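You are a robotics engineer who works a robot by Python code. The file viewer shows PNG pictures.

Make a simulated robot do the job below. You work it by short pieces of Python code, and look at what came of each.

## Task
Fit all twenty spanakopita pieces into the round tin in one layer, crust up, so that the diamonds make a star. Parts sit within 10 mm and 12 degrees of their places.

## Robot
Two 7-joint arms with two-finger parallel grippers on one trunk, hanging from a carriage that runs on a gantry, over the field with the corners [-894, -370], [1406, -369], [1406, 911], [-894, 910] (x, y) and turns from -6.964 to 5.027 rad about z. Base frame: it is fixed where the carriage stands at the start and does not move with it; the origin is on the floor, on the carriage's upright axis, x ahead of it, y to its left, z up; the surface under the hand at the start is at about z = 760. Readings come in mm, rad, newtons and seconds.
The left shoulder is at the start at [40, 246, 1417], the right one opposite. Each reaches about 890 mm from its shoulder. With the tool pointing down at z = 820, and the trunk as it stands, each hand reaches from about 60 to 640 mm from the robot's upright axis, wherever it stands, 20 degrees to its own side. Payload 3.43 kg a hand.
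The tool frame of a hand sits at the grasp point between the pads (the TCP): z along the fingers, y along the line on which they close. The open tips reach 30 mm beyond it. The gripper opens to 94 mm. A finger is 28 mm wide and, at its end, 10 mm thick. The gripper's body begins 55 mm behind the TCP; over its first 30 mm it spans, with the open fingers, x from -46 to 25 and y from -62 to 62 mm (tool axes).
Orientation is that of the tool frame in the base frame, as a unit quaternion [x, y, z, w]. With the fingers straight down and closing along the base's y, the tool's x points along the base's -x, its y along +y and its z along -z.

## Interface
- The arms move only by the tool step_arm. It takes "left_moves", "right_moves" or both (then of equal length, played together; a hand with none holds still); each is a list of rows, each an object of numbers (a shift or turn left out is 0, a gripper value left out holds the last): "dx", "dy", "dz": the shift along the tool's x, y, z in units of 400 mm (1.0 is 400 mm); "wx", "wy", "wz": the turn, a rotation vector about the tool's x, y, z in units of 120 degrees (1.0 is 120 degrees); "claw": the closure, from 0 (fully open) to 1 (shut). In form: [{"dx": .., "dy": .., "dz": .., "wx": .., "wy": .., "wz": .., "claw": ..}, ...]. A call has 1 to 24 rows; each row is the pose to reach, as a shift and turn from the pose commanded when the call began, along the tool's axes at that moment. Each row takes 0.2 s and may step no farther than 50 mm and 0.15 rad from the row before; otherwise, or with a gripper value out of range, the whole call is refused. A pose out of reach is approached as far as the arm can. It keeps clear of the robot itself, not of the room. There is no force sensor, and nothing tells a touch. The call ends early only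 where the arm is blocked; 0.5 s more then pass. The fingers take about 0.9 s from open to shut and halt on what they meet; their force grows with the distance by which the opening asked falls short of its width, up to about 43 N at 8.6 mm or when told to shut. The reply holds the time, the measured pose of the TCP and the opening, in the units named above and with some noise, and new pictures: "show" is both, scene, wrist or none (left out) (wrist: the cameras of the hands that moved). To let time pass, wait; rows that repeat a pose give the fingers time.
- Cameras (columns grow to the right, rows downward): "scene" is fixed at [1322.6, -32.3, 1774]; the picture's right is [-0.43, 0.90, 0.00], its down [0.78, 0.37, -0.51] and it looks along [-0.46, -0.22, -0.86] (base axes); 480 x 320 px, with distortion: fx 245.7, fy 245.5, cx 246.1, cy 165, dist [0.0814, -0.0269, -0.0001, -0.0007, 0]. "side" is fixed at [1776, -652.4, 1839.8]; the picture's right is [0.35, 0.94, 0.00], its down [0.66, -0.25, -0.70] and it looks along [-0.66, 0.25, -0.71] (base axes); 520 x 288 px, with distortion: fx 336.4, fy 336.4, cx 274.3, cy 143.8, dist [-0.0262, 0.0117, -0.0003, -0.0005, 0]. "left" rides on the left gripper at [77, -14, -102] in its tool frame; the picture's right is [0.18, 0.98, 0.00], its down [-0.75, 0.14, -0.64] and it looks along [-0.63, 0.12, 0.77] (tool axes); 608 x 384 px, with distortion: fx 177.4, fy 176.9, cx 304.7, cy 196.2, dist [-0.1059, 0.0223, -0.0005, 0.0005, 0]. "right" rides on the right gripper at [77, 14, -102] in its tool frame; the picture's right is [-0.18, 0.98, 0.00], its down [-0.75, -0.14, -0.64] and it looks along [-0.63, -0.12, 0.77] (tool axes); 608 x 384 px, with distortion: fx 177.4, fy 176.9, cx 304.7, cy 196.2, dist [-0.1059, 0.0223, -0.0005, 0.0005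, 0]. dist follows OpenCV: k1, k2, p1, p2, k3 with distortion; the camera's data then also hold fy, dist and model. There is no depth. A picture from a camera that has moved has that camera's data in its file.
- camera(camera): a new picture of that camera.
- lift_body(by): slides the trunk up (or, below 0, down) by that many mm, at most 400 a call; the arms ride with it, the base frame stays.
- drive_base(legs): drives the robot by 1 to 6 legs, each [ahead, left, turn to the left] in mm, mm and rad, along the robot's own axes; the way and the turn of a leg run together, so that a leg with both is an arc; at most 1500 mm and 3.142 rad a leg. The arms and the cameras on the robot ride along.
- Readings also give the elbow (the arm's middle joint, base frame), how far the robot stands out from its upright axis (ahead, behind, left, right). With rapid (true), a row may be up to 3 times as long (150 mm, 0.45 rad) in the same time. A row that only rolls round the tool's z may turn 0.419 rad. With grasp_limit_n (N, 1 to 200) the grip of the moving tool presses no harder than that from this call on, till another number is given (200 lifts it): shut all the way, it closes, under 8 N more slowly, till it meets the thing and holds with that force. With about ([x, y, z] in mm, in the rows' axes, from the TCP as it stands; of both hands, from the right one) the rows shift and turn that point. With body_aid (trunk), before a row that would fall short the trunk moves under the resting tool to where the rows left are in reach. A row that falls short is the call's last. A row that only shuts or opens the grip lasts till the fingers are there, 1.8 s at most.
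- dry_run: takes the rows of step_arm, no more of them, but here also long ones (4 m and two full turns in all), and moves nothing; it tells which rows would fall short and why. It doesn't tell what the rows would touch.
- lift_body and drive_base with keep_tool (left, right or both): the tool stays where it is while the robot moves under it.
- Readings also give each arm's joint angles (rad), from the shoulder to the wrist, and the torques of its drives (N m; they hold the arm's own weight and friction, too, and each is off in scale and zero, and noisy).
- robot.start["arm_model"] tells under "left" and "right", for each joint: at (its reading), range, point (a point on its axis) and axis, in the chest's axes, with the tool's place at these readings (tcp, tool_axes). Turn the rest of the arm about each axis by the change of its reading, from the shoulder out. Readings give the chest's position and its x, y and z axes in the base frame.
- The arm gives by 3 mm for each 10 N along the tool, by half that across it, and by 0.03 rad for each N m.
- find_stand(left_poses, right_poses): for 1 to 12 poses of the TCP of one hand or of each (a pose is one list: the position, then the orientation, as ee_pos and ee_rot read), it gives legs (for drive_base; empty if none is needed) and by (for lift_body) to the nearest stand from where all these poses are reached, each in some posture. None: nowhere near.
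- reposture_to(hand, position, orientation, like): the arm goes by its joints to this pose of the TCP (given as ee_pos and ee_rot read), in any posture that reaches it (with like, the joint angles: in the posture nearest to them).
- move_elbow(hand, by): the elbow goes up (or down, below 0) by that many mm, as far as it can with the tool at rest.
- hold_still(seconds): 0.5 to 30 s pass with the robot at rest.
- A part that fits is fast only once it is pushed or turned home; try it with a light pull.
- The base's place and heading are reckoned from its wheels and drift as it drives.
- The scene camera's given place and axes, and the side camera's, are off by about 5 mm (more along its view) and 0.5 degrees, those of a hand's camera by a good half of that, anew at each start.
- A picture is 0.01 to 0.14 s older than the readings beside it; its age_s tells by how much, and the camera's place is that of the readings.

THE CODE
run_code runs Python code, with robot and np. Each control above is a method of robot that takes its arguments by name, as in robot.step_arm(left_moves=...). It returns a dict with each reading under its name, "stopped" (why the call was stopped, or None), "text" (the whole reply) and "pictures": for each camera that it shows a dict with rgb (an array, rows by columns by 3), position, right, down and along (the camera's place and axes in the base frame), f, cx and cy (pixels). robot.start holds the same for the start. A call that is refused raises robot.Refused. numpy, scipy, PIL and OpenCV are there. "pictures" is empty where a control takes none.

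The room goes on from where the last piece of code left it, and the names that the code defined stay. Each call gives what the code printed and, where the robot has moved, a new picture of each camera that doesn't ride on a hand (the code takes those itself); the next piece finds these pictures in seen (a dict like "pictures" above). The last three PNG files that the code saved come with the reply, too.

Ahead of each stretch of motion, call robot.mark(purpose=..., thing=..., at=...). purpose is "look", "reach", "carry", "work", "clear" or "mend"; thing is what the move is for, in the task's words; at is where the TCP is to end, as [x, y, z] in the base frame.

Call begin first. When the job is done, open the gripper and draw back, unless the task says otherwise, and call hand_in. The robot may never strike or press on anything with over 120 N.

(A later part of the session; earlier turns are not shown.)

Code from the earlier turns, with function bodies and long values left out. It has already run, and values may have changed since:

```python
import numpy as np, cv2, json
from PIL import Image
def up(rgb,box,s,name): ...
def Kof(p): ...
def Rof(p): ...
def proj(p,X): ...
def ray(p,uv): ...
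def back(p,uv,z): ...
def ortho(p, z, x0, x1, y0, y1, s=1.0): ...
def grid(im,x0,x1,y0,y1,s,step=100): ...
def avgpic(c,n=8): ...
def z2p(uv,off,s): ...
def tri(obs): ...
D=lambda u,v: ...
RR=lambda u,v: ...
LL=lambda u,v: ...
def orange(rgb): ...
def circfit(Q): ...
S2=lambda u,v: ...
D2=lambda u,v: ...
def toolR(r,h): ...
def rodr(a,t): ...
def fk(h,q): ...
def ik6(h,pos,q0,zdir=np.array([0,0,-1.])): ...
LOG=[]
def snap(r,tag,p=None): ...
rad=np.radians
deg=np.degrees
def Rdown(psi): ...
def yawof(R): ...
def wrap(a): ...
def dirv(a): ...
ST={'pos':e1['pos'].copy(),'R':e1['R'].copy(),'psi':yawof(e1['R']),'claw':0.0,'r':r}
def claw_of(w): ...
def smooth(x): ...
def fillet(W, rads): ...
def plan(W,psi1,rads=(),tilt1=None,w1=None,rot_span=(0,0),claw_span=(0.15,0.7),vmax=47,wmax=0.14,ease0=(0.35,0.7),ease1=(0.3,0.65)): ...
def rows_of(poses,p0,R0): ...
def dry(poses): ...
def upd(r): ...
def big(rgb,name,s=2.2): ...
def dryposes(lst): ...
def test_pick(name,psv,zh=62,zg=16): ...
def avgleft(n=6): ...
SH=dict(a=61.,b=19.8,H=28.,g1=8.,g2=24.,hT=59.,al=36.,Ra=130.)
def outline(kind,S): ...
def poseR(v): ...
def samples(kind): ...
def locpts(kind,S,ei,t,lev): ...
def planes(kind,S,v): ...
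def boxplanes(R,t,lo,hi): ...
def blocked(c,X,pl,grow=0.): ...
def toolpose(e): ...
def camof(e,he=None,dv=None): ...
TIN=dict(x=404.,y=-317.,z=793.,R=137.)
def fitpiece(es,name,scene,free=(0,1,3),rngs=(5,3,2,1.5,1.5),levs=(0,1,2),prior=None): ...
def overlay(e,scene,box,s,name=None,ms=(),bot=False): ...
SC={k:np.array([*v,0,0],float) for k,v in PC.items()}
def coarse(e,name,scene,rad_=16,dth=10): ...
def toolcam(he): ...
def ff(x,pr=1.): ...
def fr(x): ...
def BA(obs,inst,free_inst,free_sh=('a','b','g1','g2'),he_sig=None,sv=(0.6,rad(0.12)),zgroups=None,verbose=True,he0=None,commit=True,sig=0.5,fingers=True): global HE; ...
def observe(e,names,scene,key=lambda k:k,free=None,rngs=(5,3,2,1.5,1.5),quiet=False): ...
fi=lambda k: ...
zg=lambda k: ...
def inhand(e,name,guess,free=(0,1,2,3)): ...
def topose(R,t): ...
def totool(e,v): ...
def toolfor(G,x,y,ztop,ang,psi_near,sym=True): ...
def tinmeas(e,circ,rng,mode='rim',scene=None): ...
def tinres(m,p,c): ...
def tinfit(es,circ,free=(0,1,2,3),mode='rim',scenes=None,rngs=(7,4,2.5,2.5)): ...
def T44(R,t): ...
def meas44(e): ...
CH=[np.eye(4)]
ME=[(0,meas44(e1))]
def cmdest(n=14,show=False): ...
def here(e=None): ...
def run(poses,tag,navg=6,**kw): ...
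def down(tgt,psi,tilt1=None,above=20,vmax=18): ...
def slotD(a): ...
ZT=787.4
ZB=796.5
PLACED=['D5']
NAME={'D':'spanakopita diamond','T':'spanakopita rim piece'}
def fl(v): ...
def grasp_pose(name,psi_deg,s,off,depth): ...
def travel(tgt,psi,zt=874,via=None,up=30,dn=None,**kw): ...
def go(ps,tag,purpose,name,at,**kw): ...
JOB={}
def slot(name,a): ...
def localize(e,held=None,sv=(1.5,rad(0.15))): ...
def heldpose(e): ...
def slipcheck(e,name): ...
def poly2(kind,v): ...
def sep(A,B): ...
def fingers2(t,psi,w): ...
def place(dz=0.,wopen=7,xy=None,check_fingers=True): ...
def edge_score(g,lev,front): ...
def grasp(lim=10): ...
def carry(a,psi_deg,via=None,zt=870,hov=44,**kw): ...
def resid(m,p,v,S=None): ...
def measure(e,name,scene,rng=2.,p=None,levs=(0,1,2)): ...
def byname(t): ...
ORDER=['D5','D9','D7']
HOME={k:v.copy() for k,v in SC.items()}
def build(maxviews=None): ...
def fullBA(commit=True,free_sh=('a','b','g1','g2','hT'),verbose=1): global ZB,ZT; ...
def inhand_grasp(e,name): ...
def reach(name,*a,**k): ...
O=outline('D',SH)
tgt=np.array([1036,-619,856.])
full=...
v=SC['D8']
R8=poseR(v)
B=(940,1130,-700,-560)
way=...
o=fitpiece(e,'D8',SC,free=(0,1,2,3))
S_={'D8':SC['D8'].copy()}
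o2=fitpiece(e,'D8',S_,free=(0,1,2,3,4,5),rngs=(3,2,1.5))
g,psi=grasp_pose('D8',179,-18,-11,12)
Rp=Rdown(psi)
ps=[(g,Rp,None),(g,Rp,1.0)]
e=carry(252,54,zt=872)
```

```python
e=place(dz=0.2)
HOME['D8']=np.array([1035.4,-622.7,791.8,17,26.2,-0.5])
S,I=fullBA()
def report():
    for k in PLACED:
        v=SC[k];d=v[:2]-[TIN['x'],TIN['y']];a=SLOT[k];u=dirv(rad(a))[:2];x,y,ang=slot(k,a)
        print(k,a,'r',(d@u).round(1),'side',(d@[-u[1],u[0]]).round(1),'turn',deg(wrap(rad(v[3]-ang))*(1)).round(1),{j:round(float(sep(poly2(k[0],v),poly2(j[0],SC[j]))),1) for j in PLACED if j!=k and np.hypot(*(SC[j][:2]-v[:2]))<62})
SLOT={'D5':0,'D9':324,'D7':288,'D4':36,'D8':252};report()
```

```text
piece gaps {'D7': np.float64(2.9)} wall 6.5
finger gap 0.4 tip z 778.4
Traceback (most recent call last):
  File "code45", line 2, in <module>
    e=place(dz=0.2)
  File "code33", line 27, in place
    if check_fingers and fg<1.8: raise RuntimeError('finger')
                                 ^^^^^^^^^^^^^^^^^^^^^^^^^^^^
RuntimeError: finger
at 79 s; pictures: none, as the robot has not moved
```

```python
e=JOB['ec'];sc={k:SC[k].copy() for k in PLACED};sc['D8']=heldpose(e)
o=fitpiece(e,'D7',sc,rngs=(2,1.5));print(sc['D7'].round(1),SC['D7'].round(1),o['rms']);SC['D7']=0.5*(SC['D7']+sc['D7'])
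def sl(a,dr=0,ds=0,da=0,kind='D'):
    x,y,ang=slot(kind,a);u=dirv(rad(a));return (x+dr*u[0]-ds*u[1],y+dr*u[1]+ds*u[0],ang+da)
e=place(dz=0.2,wopen=6,xy=sl(252,1.3,-0.8))
HOME['D8']=np.array([1035.4,-622.7,791.8,17,26.2,-0.5])
S,I=fullBA()
def report():
    for k in PLACED:
        v=SC[k];d=v[:2]-[TIN['x'],TIN['y']];a=SLOT[k];u=dirv(rad(a))[:2];x,y,ang=slot(k,a)
        print(k,a,'r',(d@u).round(1),'side',(d@[-u[1],u[0]]).round(1),'turn',deg(wrap(rad(v[3]-ang))*(1)).round(1),{j:round(float(sep(poly2(k[0],v),poly2(j[0],SC[j]))),1) for j in PLACED if j!=k and np.hypot(*(SC[j][:2]-v[:2]))<62})
SLOT={'D5':0,'D9':324,'D7':288,'D4':36,'D8':252};report()
```

```text
[ 424.5 -379.5  789.5  288.1    0.     0. ] [ 424.3 -379.2  789.5  288.     0.     0. ] 0.21
piece gaps {'D7': np.float64(4.1)} wall 5.2
finger gap 2.1 tip z 778.4
corr [-1.   0.8 -0.2]
rD8 t 80.8 rows 7 pos [ 377.7 -388.9  808.6] err [ 0.7 -0.4  0. ] [0.23 0.1  0.11] w 43.2 q [0.487, -0.073, -0.122, 0.977, 0.038, -1.47, 0.333] chest z 1351.1
dv [-1.07  0.98  0.18] [-0.15 -0.13 -0.13] rms 0.19 n 190 rim 56
D8 off [ 0.2 -1.8  0.  -0.2] 56 0.29 free z 787.7
47 obs
rms 0.14 HE [-1.83 -0.45  3.8 ] [ 0.01 -0.06 -0.13] sd [0.34 0.29 0.  ] [0.05 0.06 0.1 ]
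{'a': (60.96, 0.25), 'b': (19.76, 0.07), 'g1': (7.22, 0.11), 'g2': (22.69, 0.13), 'hT': (58.67, 0.27)} {'board': (array([798.23]), array([0.34])), 'tin': (array([788.86]), array([0.49]))}
TIN [ 404.36 -313.3   792.37  138.17]
D5 0 r 66.1 side 1.0 turn 0.2 {'D9': 5.6, 'D4': 1.6}
D9 324 r 68.7 side -0.6 turn 0.6 {'D5': 5.6, 'D7': 5.4}
D7 288 r 70.1 side -0.9 turn 0.5 {'D9': 5.4, 'D8': 4.2}
D4 36 r 66.7 side -0.3 turn 0.8 {'D5': 1.6}
D8 252 r 70.1 side -0.1 turn -0.2 {'D7': 4.2}
at 81 s; pictures: scene, side, a.png
```

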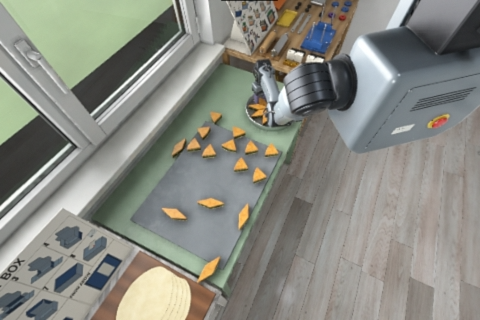

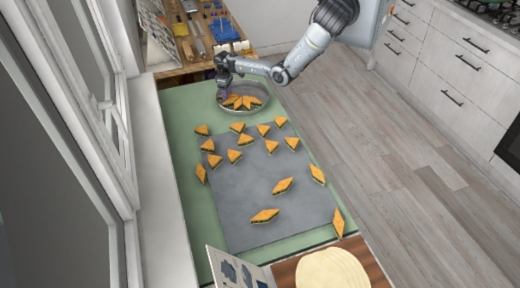

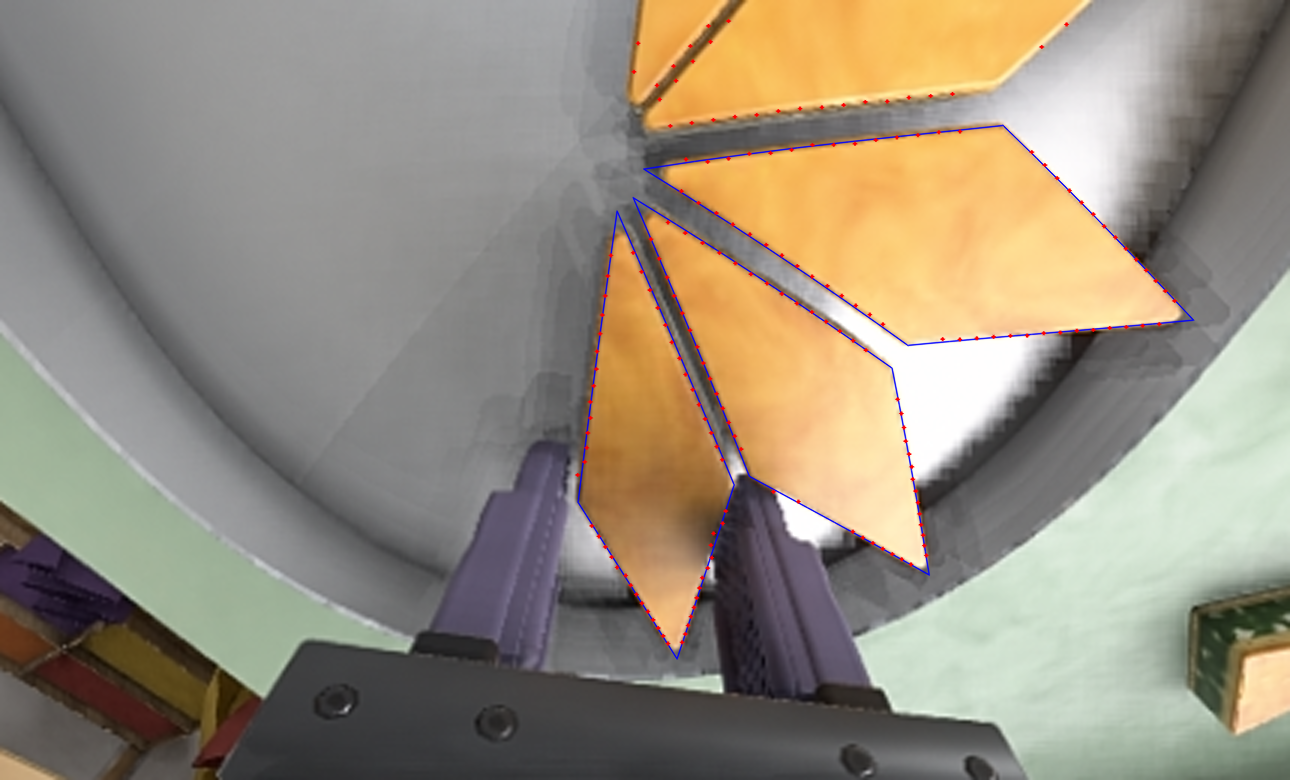

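```python
SC['D10']=np.array([834,-623,786.2,0,0,0.]);SC['T8'][:2]=[799,-558];SC['T7'][:2]=[799,-473]
e=reach('D10',162,-18,-13,11.5,w=52,hover=50)
for k in('T8','T7','T9'):
    SC[k][2]=ZB;S_={a:b.copy() for a,b in SC.items()};coarse(e,k,S_,10,8);o=fitpiece(e,k,S_);print(k,S_[k].round(1),o and (o['n'],o['rms']))
    if o and o['n']>35 and o['rms']<0.3: SC[k]=S_[k];HOME[k]=S_[k].copy()
HOME['D10']=SC['D10'].copy()
g,psi=grasp_pose('D10',162,-18,-13,11.5);print([sep(F,poly2('T',SC['T8'])).round(1) for F in fingers2(g,psi,52)])
overlay(e,{k:SC[k] for k in('D10','T8','T7')},(90,0,608,300),2.6,'a.png')
```

```text
hD10 t 84.7 rows 17 pos [ 846.1 -627.8  855.5] err [-0.2 -0.7  0.8] [ 0.05 -0.23  0.08] w 51.6 q [0.323, 0.342, 0.723, 1.145, 0.553, -1.62, 0.775] chest z 1351.1
D10 [ 834.2 -622.6  786.2   -1.6    0.     0. ] was [ 834.  -623.   786.2    0. ] 56 0.11 | free [ 833.3 -622.4  788.1   -1.8   -0.3    1.2] 0.07
T8 [ 796.9 -559.8  798.2   91.4    0.     0. ] (71, 0.18)
T7 [ 797.4 -474.8  798.2   88.     0.     0. ] (76, 0.26)
T9 [ 709.3 -556.4  798.2  -90.3    0.     0. ] None
[np.float64(17.4), np.float64(69.4)]
at 85 s; pictures: scene, side, a.png
```

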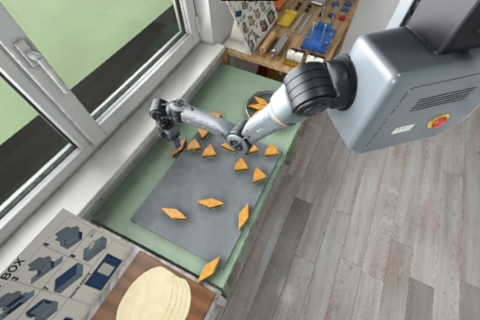

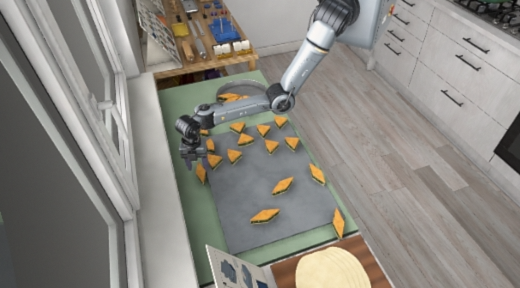

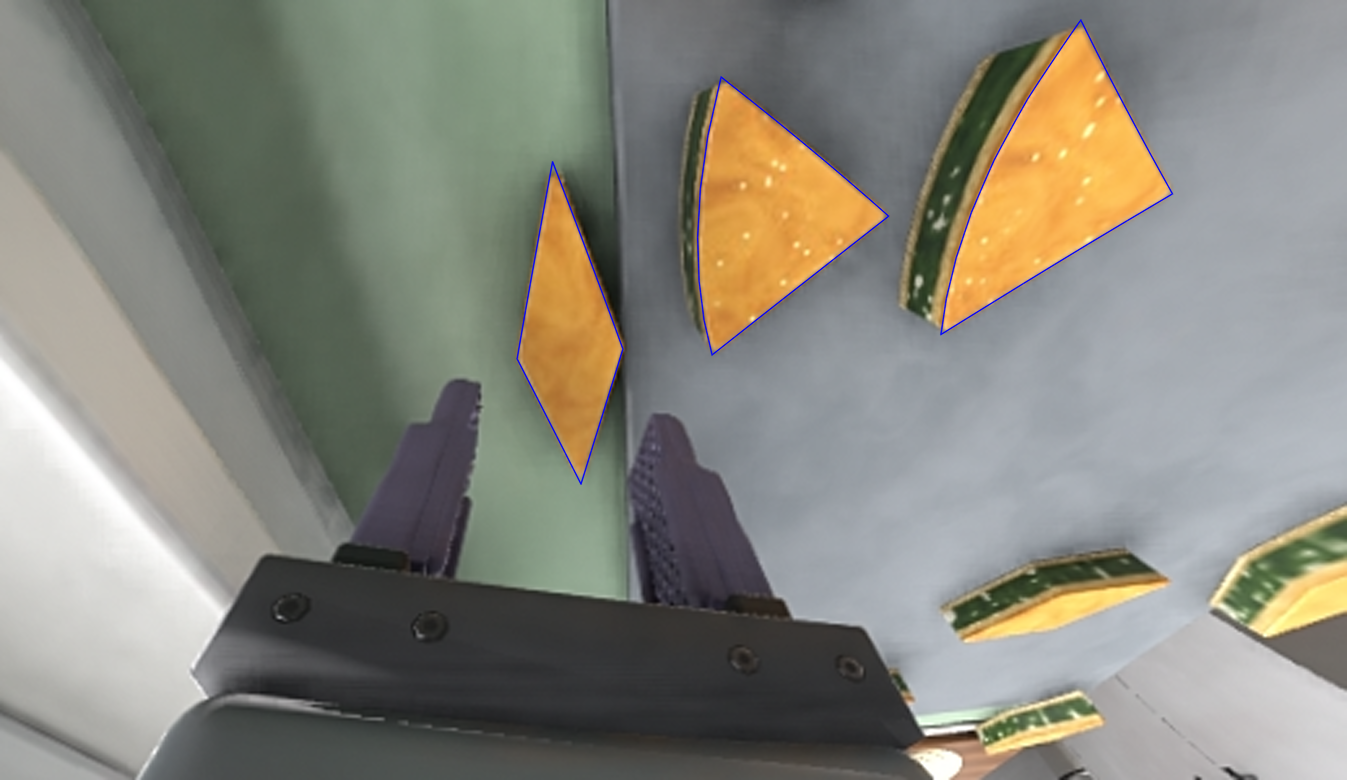

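```python
SC['D10'][2]=786.6;fitpiece(e,'D10',SC);JOB['depth']=12
e=grasp();overlay(e,{'D10':JOB['vg']},(200,40,420,240),4,'b.png',[JOB['ms_g']])
assert 36<e['w']<39
JOB['G'][1][1]=-0.4;JOB['G'][1][0]-=0.8
e=carry(216,18,zt=870)
```

```text
gD10 t 87.2 rows 7 pos [ 846.3 -627.2  804.3] err [ 0.1 -0.3 -0.3] [-0.03  0.15  0.2 ] w 37.4 q [0.356, 0.319, 0.806, 0.997, 0.407, -1.457, 0.831] chest z 1351.6
in hand [14.69 -0.35 17.74] expected [13.13  0.36 17.72] yaw 162.71 top z 786.6 46 0.14
cD10 t 91.9 rows 21 pos [ 336.4 -357.6  851.2] err [-1.1 -0.1  0.6] [-0.21  0.1  -0.06] w 37.5 q [0.541, -0.101, -0.175, 1.007, -0.218, -1.552, 0.03] chest z 1351.6
edge shifts px {0: 0.59, 2: -1.31, 3: 0.19}
dv [ 0.13  0.04 -0.58] [ 0.07 -0.09 -0.12] rms 0.22 n 224 rim 69
at 92 s; pictures: scene, side, b.png, a.png
```

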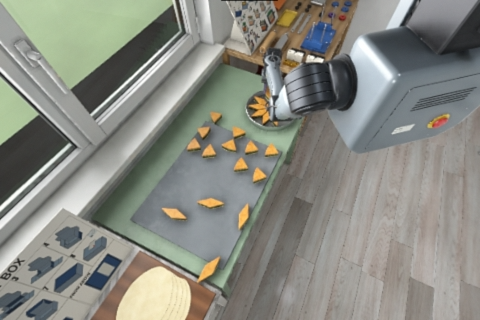

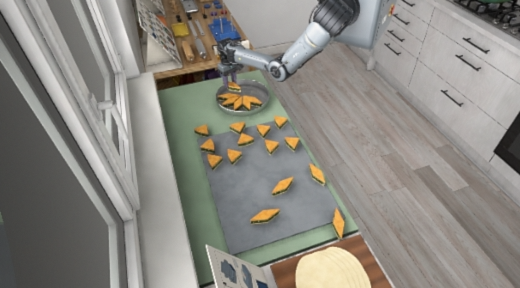

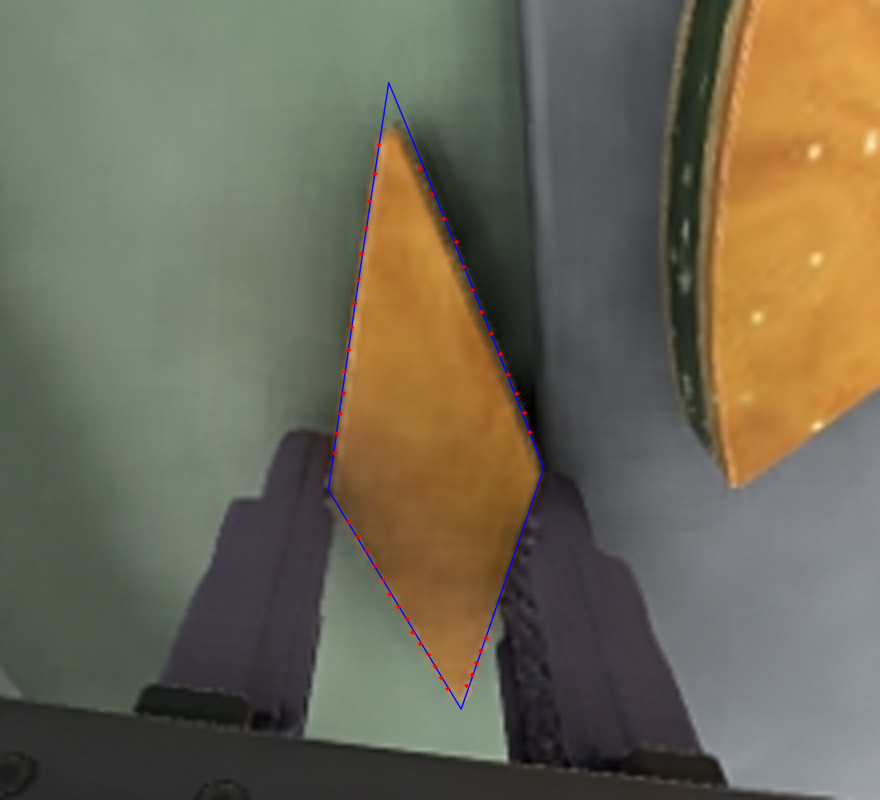

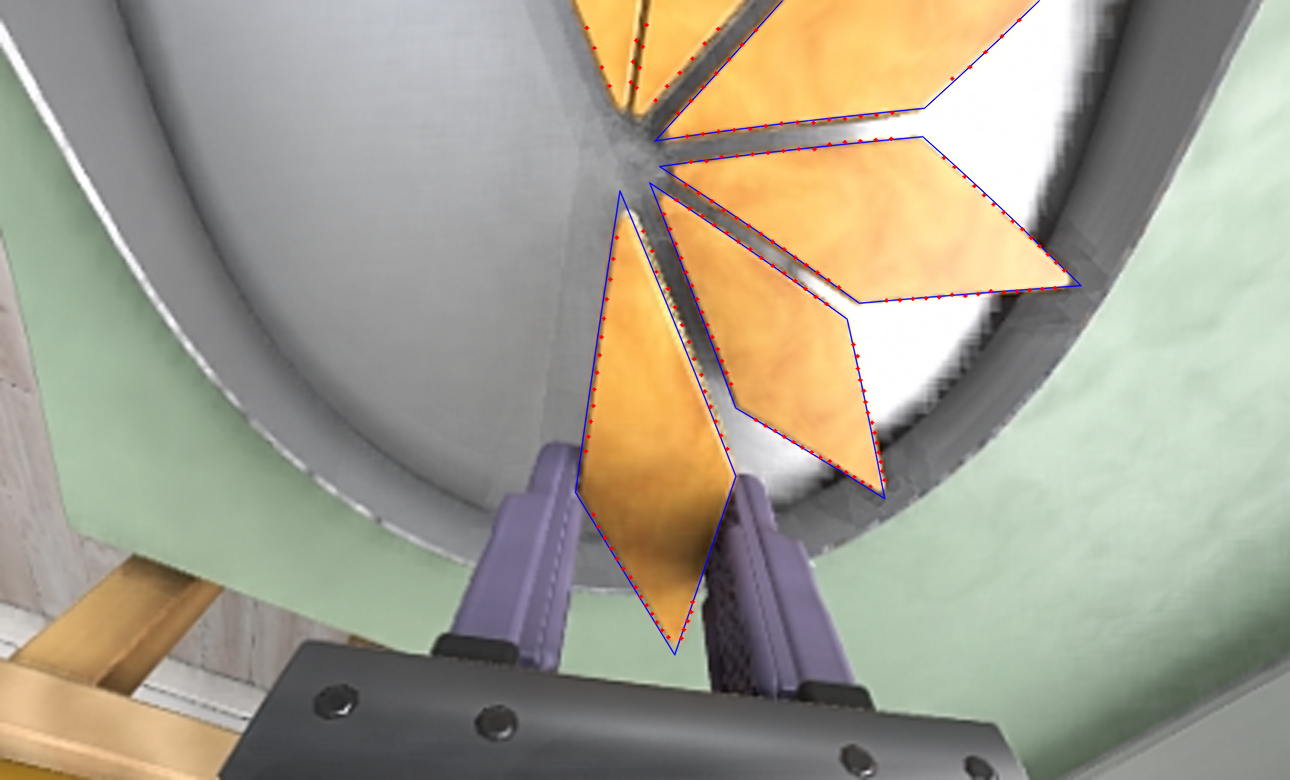

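```python
G_=JOB['G'];d=np.arctan2(G_[0][1,0],G_[0][0,0]);JOB['G']=(rodr([0,0,1],rad(162.3)-d)@G_[0],G_[1])
e=place(dz=0.2,wopen=6,xy=sl(216,0.3,0.2));SLOT['D10']=216;report()
print(ST['r']['left_joint torques'])
```

```text
piece gaps {'D8': np.float64(4.7)} wall 6.4
finger gap 3.3 tip z 776.8
corr [-0.5 -0.  -0.2]
rD10 t 93.7 rows 7 pos [ 338.  -356.5  807.6] err [0.2 1.2 0.6] [-0.1   0.05 -0.16] w 43.5 q [0.571, -0.094, -0.202, 0.84, -0.199, -1.414, 0.019] chest z 1351.6
dv [-0.55  0.29 -0.05] [-0.08 -0.08 -0.03] rms 0.26 n 189 rim 54
D10 off [-1.1 -0.9  0.  -0.2] 55 0.16 free z 788.2
D5 0 r 66.1 side 1.0 turn 0.2 {'D9': 5.6, 'D4': 1.6}
D9 324 r 68.7 side -0.6 turn 0.6 {'D5': 5.6, 'D7': 5.4}
D7 288 r 70.1 side -0.9 turn 0.5 {'D9': 5.4, 'D8': 4.2}
D4 36 r 66.7 side -0.3 turn 0.8 {'D5': 1.6}
D8 252 r 70.1 side -0.1 turn -0.2 {'D7': 4.2, 'D10': 4.9}
D10 216 r 69.0 side 0.3 turn -0.2 {'D8': 4.9}
[20.0, -3.2, 0.04, 8.92, 0.02, -0.1, -0.04]
at 94 s; pictures: scene, side, a.png
```

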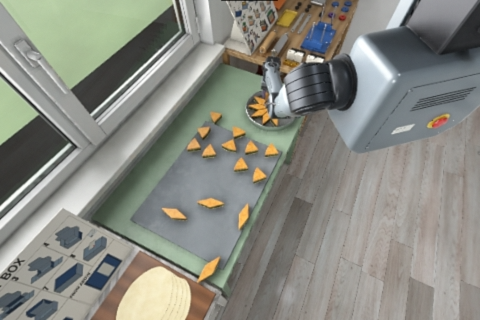

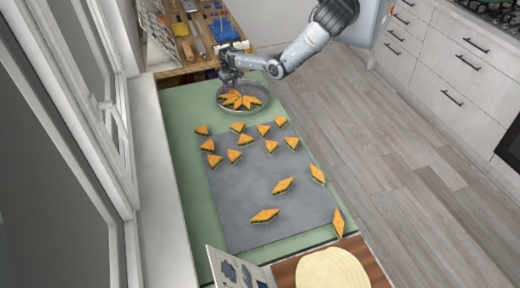

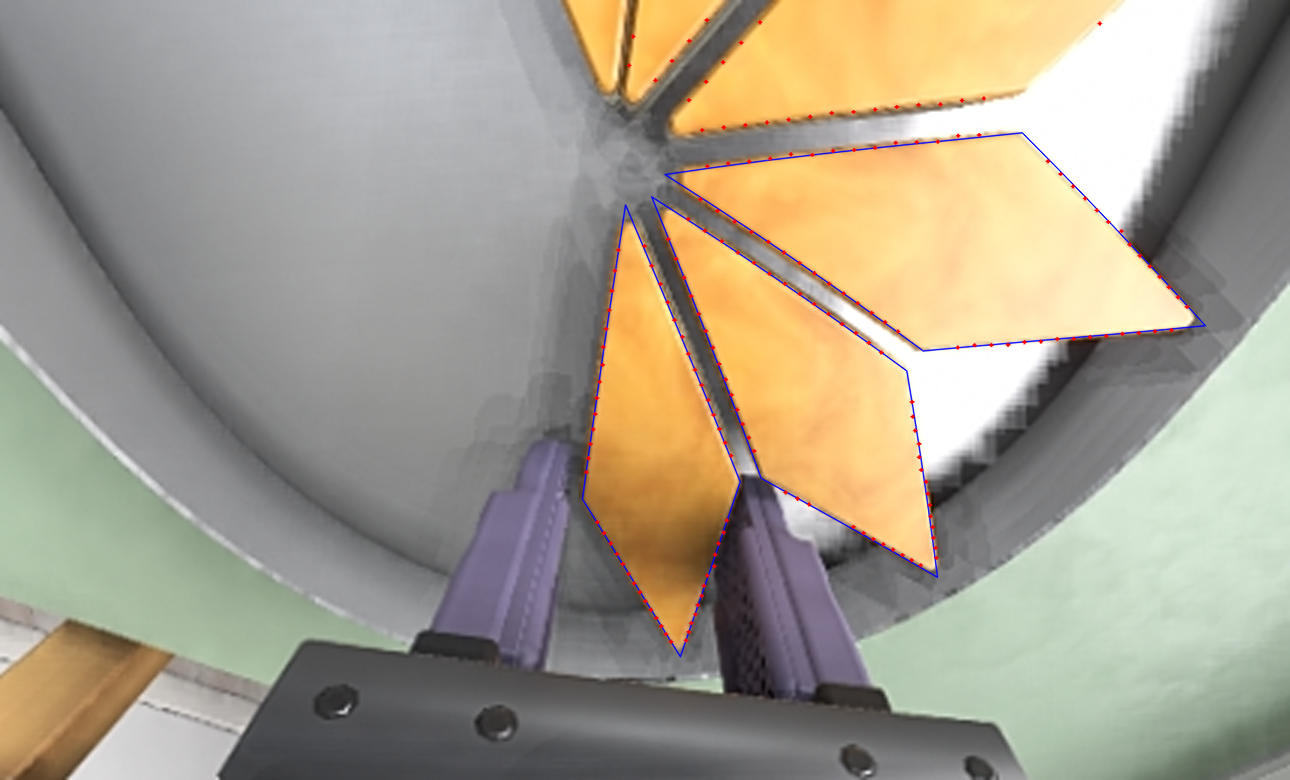

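```python
robot.mark(purpose='clear',thing='spanakopita diamond',at=fl(ST['pos']+[0,0,80]))
T0=cmdest();r=robot.lift_body(by=80);T1=T0.copy();T1[2,3]+=80
CH.append(CH[-1]@np.linalg.inv(T0)@T1);upd(r)
e=dict(tag='rD10',p=avgleft(),pos=np.array(r['left_ee_pos']),R=toolR(r,'left'),w=r['left_width'],q=r['left_joint angles'],chest=r['chest position']);LOG.append(e)
M=meas44(e);ME.append((len(CH)-1,M));print(M[:3,3]-T1[:3,3],r['chest position'],r['left_joint angles']);here()
ms=localize(e);overlay(e,{k:SC[k] for k in PLACED},(90,0,520,260),3,'a.png',ms)
def test_reach(name,psv,s,off,via=None,zt=868,depth=13):
    g,psi=grasp_pose(name,psv,s,off,depth);ps=travel(g+[0,0,46],psi,zt=max(zt,0),via=via) if ST['pos'][2]<zt else plan(([np.array([*via,zt])] if via else [])+[g*[1,1,0]+[0,0,zt],g+[0,0,46]],psi,rads=([(250,250)] if via else [])+[(70,30)],rot_span=(0,25))
    n=len(ps);ps=ps+[(g,Rdown(psi),None)];t=dry(ps)['text'];return n,'ok' if t.startswith('every') else t[t.find('('):][:90]
for a in(('D6',111,18,11,None),('D6',75,-18,0,None),('D3',130,18,11,None),('D3',94,-18,0,None),('D1',205,18,11,(800,-330)),('D1',25,18,11,(800,-330)),('D1',170,-18,0,(800,-330)),('D2',179,18,11,(850,-370)),('D2',143,-18,11,(850,-370))):
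    print(a,test_reach(*a))
```

```text
[0.56295802 0.20230445 1.12057541] [704.0, 117.0, 1430.7] [0.572, -0.091, -0.202, 0.84, -0.223, -1.414, 0.042]
dv [-0.36  0.53 -0.75] [-0.12 -0.08 -0.17] rms 0.19 n 304 rim 77
('D6', 111, 18, 11, None) (19, 'ok')
('D6', 75, -18, 0, None) (19, 'ok')
('D3', 130, 18, 11, None) (17, 'ok')
('D3', 94, -18, 0, None) (16, 'ok')
('D1', 205, 18, 11, (800, -330)) (25, "(row 16: the arm would meet the robot's body; short by 9.0 mm and 0.052 rad; another postu")
('D1', 25, 18, 11, (800, -330)) (17, 'ok')
('D1', 170, -18, 0, (800, -330)) (21, 'ok')
('D2', 179, 18, 11, (850, -370)) (23, 'ok')
('D2', 143, -18, 11, (850, -370)) (21, 'ok')
at 95 s; pictures: scene, side, a.png
```

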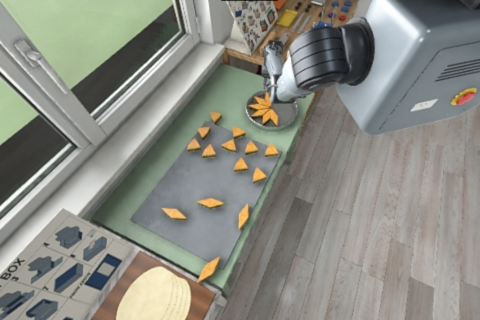

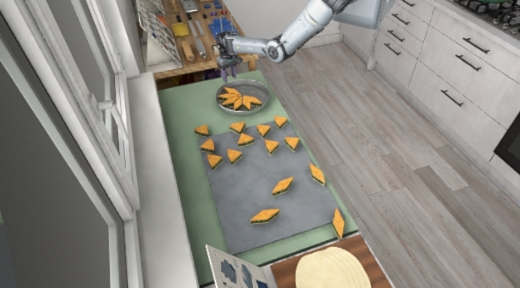

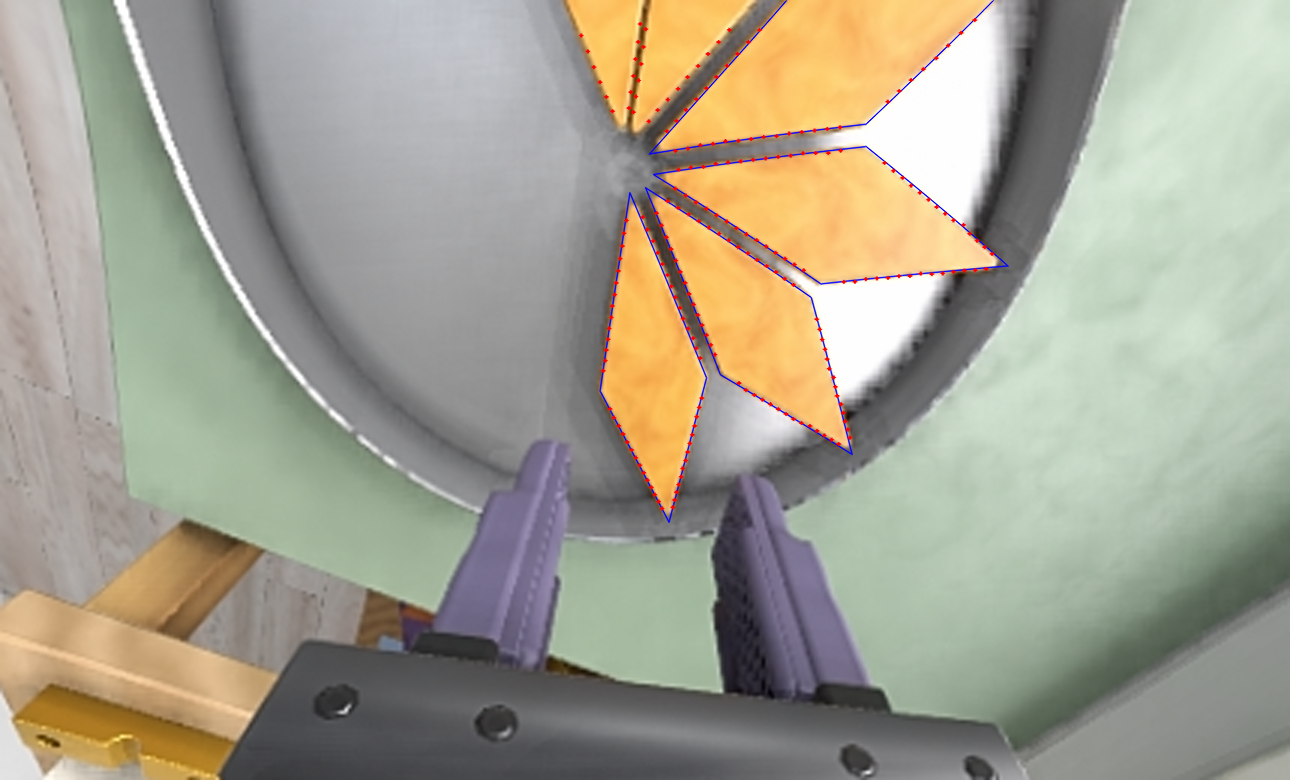

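```python
def travel(tgt,psi,zt=874,via=None,up=30,dn=None,**kw):
    p0=ST['pos'];W=[];rads=[];r0=0
    if p0[2]<zt-3: W.append(p0*[1,1,0]+[0,0,zt]);rads.append((up,70));r0=max(zt-p0[2]-up,5)+8
    if via is not None: W.append(np.array([via[0],via[1],zt]));rads.append((250,250))
    W+=[tgt*[1,1,0]+[0,0,max(zt,tgt[2]+6)],tgt];rads.append((70,dn or 30))
    return plan(W,psi,rads=rads,rot_span=(r0,25),ease0=(0.25,0.55),**kw)
def pickD(name,psv,s,off,depth,a,psp,via=None,via2=None,gx=-0.6):
    old=SC[name].copy();e=reach(name,psv,s,off,depth,via=via,zt=868);HOME[name]=SC[name].copy()
    assert np.hypot(*(SC[name][:2]-old[:2]))<6 and abs(SC[name][3]-old[3])<4
    e=grasp();overlay(e,{name:JOB['vg']},(200,40,420,240),4,'b.png',[JOB['ms_g']])
    assert 36<e['w']<39
    JOB['G'][1][1]=-0.4;JOB['G'][1][0]+=gx;SLOT[name]=a
    return carry(a,psp,via=via2)
e=pickD('D6',111,18,12,13,72,90,gx=0)
```

```text
hD6 t 99.5 rows 19 pos [1123.  -433.8  861.7] err [-0.4  0.5  0.5] [-0.06  0.1  -0.15] w 62.3 q [-0.003, 0.162, 1.576, 1.358, -0.091, -1.522, -0.26] chest z 1430.8
D6 [1127.4 -445.4  798.2   93.3    0.     0. ] was [1127.7 -445.6  798.2   93.2] 84 0.18 | free [1127.4 -445.4  798.3   93.4    0.4   -0.4] 0.17
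gD6 t 102.7 rows 6 pos [1122.9 -433.   815.5] err [-0.2  1.2  0.2] [-0.01  0.06 -0.17] w 37.5 q [-0.014, 0.195, 1.564, 1.189, -0.082, -1.382, -0.258] chest z 1430.8
in hand [-12.42  -0.25  17.25] expected [-13.23  -0.15  17.23] yaw 18.03 top z 798.2 55 0.15
cD6 t 107.8 rows 18 pos [ 426.5 -237.   849.3] err [ 1.  -0.4 -0.8] [0.08 0.02 0.27] w 37.5 q [0.197, 0.005, -0.333, 1.299, -0.684, -1.459, 1.869] chest z 1430.6
edge shifts px {2: 1.63, 3: -0.27}
dv [-0.06  0.87  0.29] [ 0.05 -0.03 -0.02] rms 0.2 n 71 rim 52
at 108 s; pictures: scene, side, b.png, a.png
```

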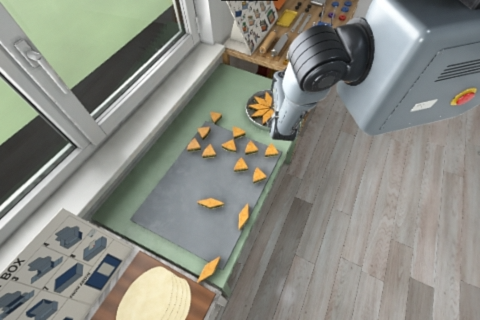

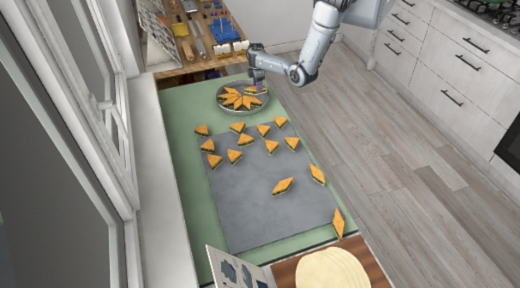

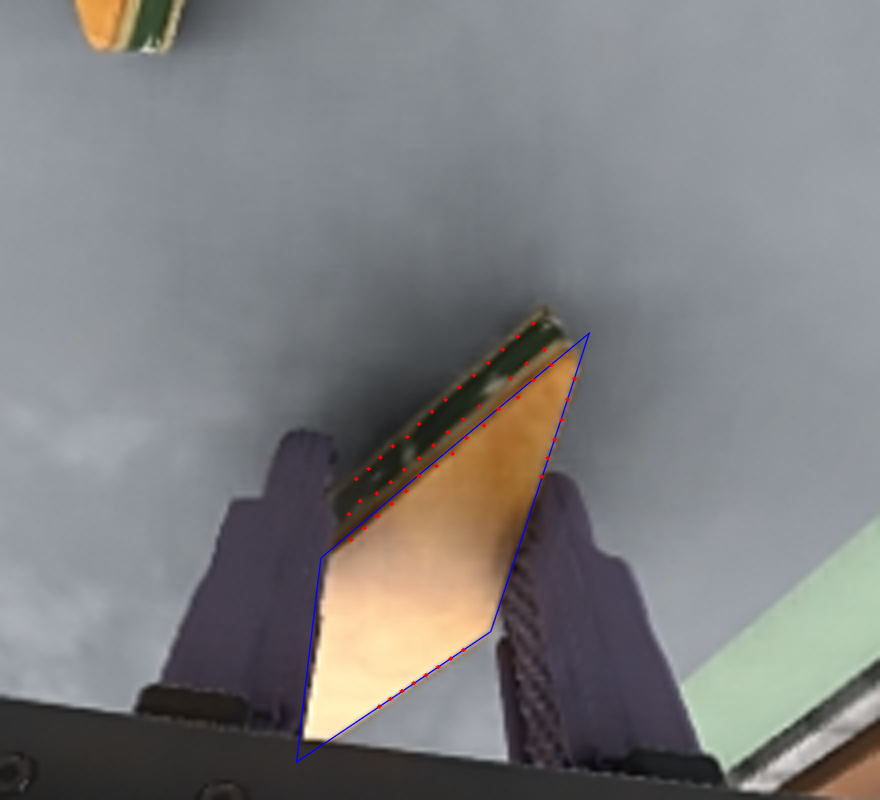

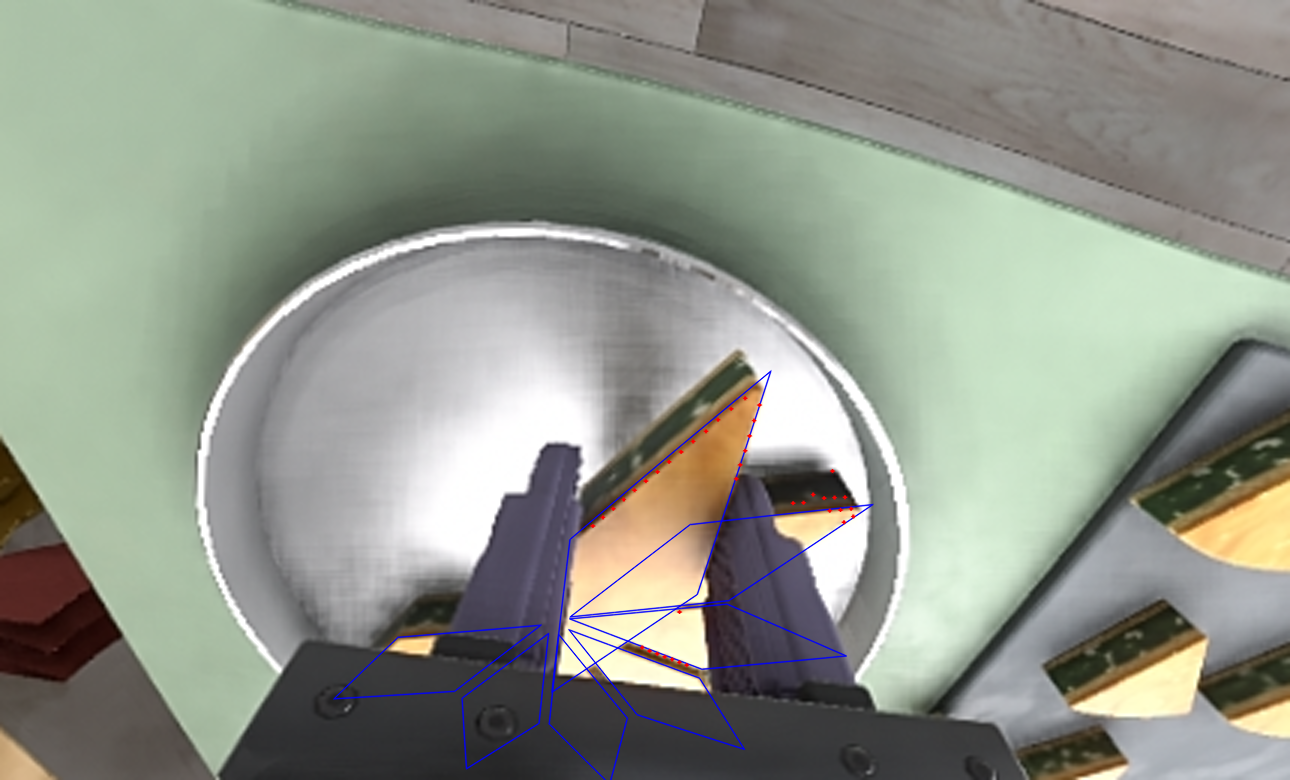

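```python
e=place(dz=0.2,wopen=6,xy=sl(72,0.7,0));import shutil;shutil.copy('a.png','c.png')
```

```text
piece gaps {'D4': np.float64(4.2)} wall 6.0
finger gap 4.6 tip z 776.3
corr [ 0.5  0.6 -0.2]
rD6 t 109.5 rows 7 pos [ 425.6 -236.7  806.3] err [ 0.3 -0.2 -0.2] [0.06 0.06 0.28] w 43.5 q [0.246, 0.042, -0.442, 1.143, -0.585, -1.309, 1.852] chest z 1430.5
dv [-0.5   0.37  0.42] [ 0.05 -0.06 -0.  ] rms 0.14 n 64 rim 51
D6 off [-0.4 -2.5  0.   0.1] 57 0.2 free z 790.1
at 110 s; pictures: scene, side, a.png, c.png
```

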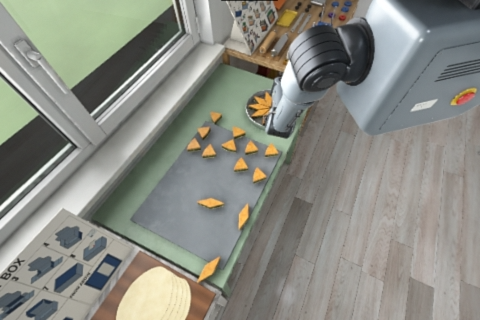

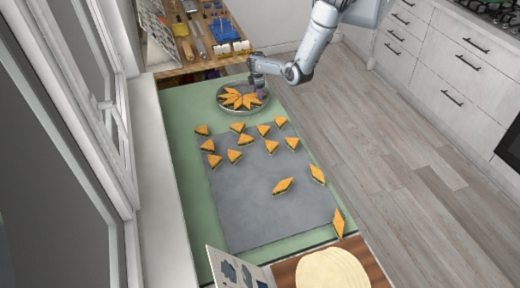

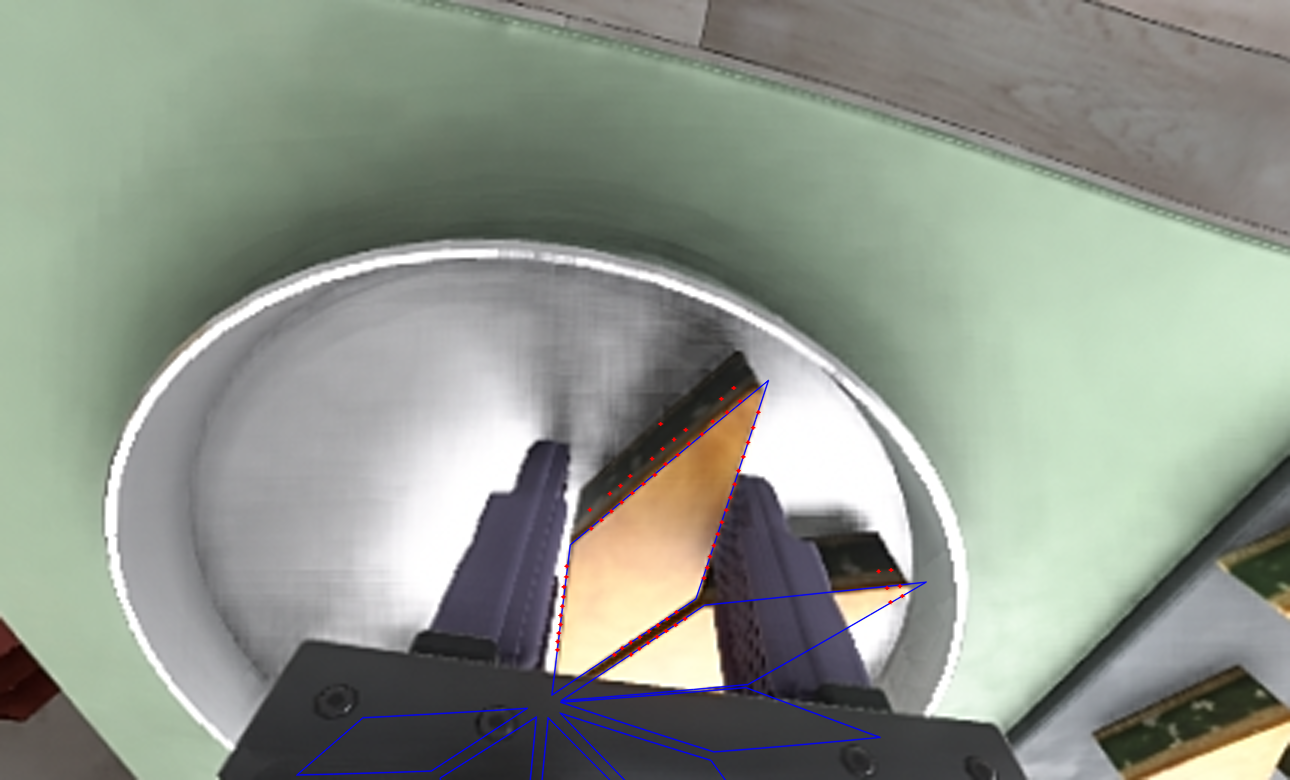

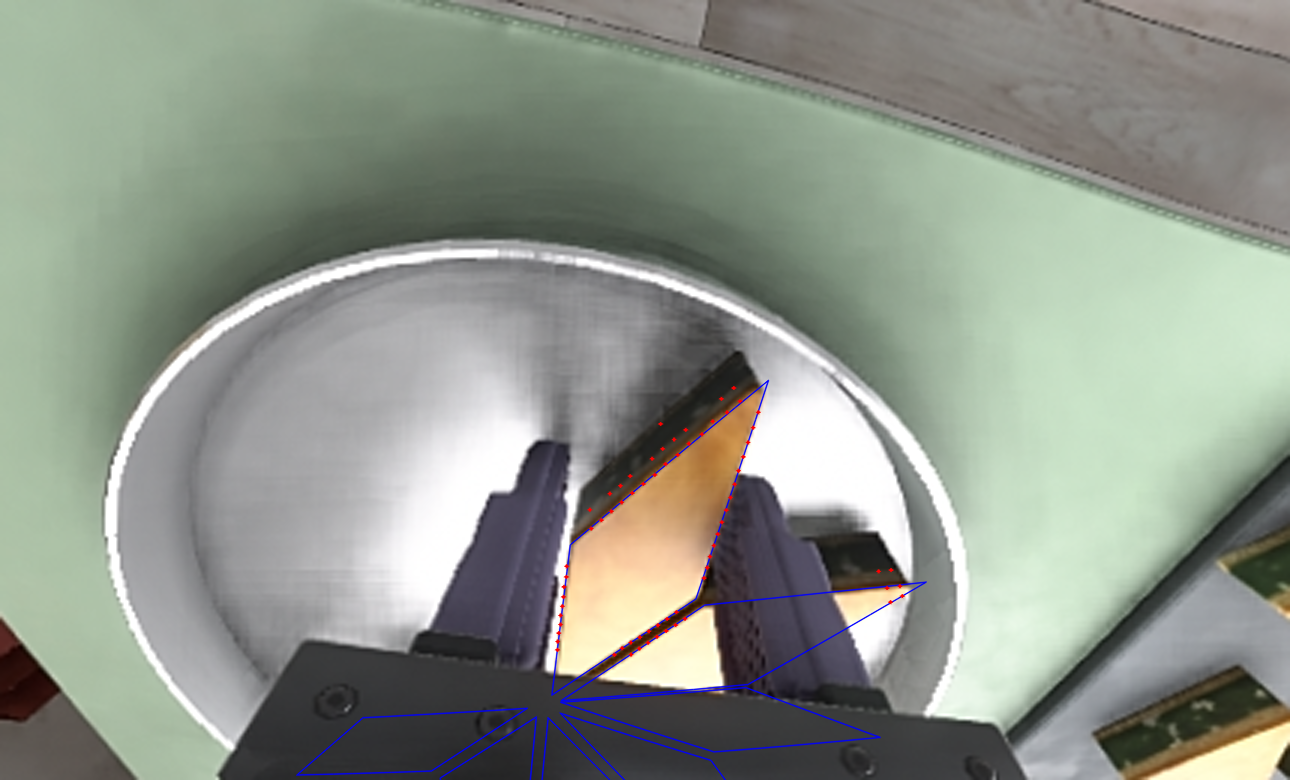

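```python
SH.update(inF=1.0,inS=0.2)
def resid(m,p,v,S=None):
    if 'an' in m: return tinres(m,p,v)*0.7
    S=S or SH;kind=m['name'][0];O=outline(kind,S);E=np.roll(O,-1,0)-O;nn=np.c_[E[:,1],-E[:,0]];nn/=np.linalg.norm(nn,axis=1,keepdims=True)
    L=locpts(kind,S,m['ei'],m['t'],m['lev']);L[:,:2]-=nn[m['ei']]*np.where(m['lev']==0,np.where(m['front'],S['inF'],S['inS']),0)[:,None]
    return ((proj(p,L@poseR(v).T+v[:3])-m['uv'])*m['n']).sum(1)*m['w']
S,I=fullBA(free_sh=('a','b','g1','g2','hT','inF','inS','al','Ra'),commit=False)
for k in PLACED: print(k,SC[k][:4].round(1),I.get(k+'t',np.zeros(4))[:4].round(1))
p=camof(e);print('by hand',topose(p['Rt']@JOB['G'][0],p['t']+p['Rt']@JOB['G'][1]).round(1))
```

```text
64 obs
rms 0.138 HE [-1.89 -0.29  3.8 ] [ 0.03 -0.04 -0.02] sd [0.26 0.23 0.  ] [0.04 0.05 0.06]
{'a': (61.6, 0.4), 'b': (19.96, 0.13), 'g1': (7.19, 0.14), 'g2': (22.63, 0.15), 'hT': (58.85, 0.35), 'inF': (0.08, 0.13), 'inS': (0.3, 0.13), 'al': (35.99, 0.12), 'Ra': (133.29, 4.38)} {'board': (array([798.23]), array([0.23])), 'table': (array([788.26]), array([1.51])), 'tin': (array([789.35]), array([0.4]))}
TIN [ 404.28 -313.35  792.48  138.06]
D5 [ 470.5 -312.3  788.9    0.2] [ 470.3 -312.5  789.3    0.1]
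D9 [ 459.6 -354.2  788.9  324.6] [ 459.4 -354.2  789.3  324.5]
D7 [ 425.2 -380.2  788.9  288.5] [ 425.1 -380.3  789.3  288.5]
D4 [ 458.5 -274.3  789.5   36.8] [0. 0. 0. 0.]
D8 [ 382.6 -379.9  789.5  251.8] [ 382.8 -380.7  789.3  252.2]
D10 [ 348.7 -354.1  788.9  215.8] [ 349.1 -354.3  789.3  215.8]
D6 [ 424.9 -251.2  788.9   72.1] [0. 0. 0. 0.]
by hand [ 424.7 -249.   789.4   72.3    0.1   -0.1]
at 110 s; pictures: none, as the robot has not moved
```

```python
SH.update(inF=0.3,inS=0.3,Ra=133.)
S,I=fullBA();SC['D6']=np.array([424.7,-249.4,ZT,72.2,0,0])
def place(dz=0.,wopen=6,xy=None,check_fingers=True):
    name=JOB['name'];e=JOB['ec'];x,y,ang=slot(name,JOB['a']) if xy is None else xy;G=JOB['G']
    tgt,psi=toolfor(G,x,y,ZT+dz,ang,ST['psi'],name[0]=='D');w=e['w']+wopen
    me=poly2(name[0],np.array([x,y,0,ang]))
    gaps={k:round(float(sep(me,poly2(k[0],SC[k]))),1) for k in PLACED if np.hypot(SC[k][0]-x,SC[k][1]-y)<62}
    print('piece gaps',gaps,'wall',round(135-np.hypot(*(me-[TIN['x'],TIN['y']]).T).max(),1))
    fg=min(sep(F,poly2(k[0],SC[k])) for F in fingers2(tgt,psi,w) for k in PLACED);print('finger gap',round(fg,1),'tip z',round(tgt[2]-30,1))
    if check_fingers and fg<1.8: raise RuntimeError('finger')
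    p=camof(e);err=p['t']-ST['pos'];corr=e['dv'][:3]*0.2+0.5*err;print('corr',corr.round(1))
    tgt=tgt-corr
    ps=down(tgt,psi,above=32-dz,vmax=16);ps+=[(ps[-1][0],ps[-1][1],None),(ps[-1][0],ps[-1][1],claw_of(w))]
    robot.mark(purpose='carry',thing=NAME[name[0]],at=fl(tgt));e=run(ps,'r'+name)
    SC[name]=np.array([x,y,ZT,ang,0,0.]);ms=localize(e,{name:SC[name]})
    hp=heldpose(e);per=180 if name[0]=='D' else 360;hp[3]+=per*np.round((ang-hp[3])/per);hp[2]=ZT;hp[4:]=0
    sc={k:SC[k] for k in PLACED};sc[name]=hp.copy();o=fitpiece(e,name,sc,rngs=(3,2,1.5));vis=sc[name].copy()
    S_=dict(sc);o2=fitpiece(e,name,S_,free=(0,1,2,3,4,5),rngs=(2,1.5))
    print(name,'off by hand',(hp[:4]-[x,y,ZT,ang]).round(1),'by eye',(vis[:4]-[x,y,ZT,ang]).round(1),o['n'],o['rms'],'free z,tilt',S_[name][[2,4,5]].round(1),o2['rms'])
    k_=0.35 if (dz<3 and np.hypot(*(vis-hp)[:2])<3) else 0.8
    SC[name]=hp*(1-k_)+vis*k_;sc[name]=SC[name];PLACED.append(name)
    overlay(e,sc,(90,0,520,260),3,'a.png',ms+o['ms']);return e
e=pickD('D3',130,18,12,13,108,126,gx=0)
```

```text
64 obs
rms 0.139 HE [-1.91 -0.28  3.8 ] [ 0.04 -0.03 -0.01] sd [0.26 0.23 0.  ] [0.04 0.05 0.05]
{'a': (61.73, 0.19), 'b': (20.0, 0.06), 'g1': (7.07, 0.1), 'g2': (22.51, 0.11), 'hT': (59.01, 0.16)} {'board': (array([798.15]), array([0.22])), 'table': (array([788.11]), array([1.5])), 'tin': (array([789.13]), array([0.37]))}
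TIN [ 404.27 -313.35  792.46  138.07]
DRY 16 left hand would fall short: row 12, 13, 14, 15, 16 (row 12: the arm would meet the robot's body; short by 45.0 mm and 0.052 rad; another posture of the arm reaches the last pose; with body_aid the robot looks for a place from which the rows are in reach)
Traceback (most recent call last):
  File "code51", line 9, in pickD
    old=SC[name].copy();e=reach(name,psv,s,off,depth,via=via,zt=868);HOME[name]=SC[name].copy()
                          ~~~~~^^^^^^^^^^^^^^^^^^^^^^^^^^^^^^^^^^^^^
  File "code39", line 10, in reach
    ORDER.append(name);return _reach(name,*a,**k)
                              ~~~~~~^^^^^^^^^^^^^
  File "code31", line 21, in reach
    e=go(ps,'h'+name,'reach',name,g)
  File "code31", line 16, in go
    if not t.startswith('every'): print('DRY',len(ps),t);raise RuntimeError('dry')
                                                         ^^^^^^^^^^^^^^^^^^^^^^^^^
RuntimeError: dry
at 110 s; pictures: scene, side
```

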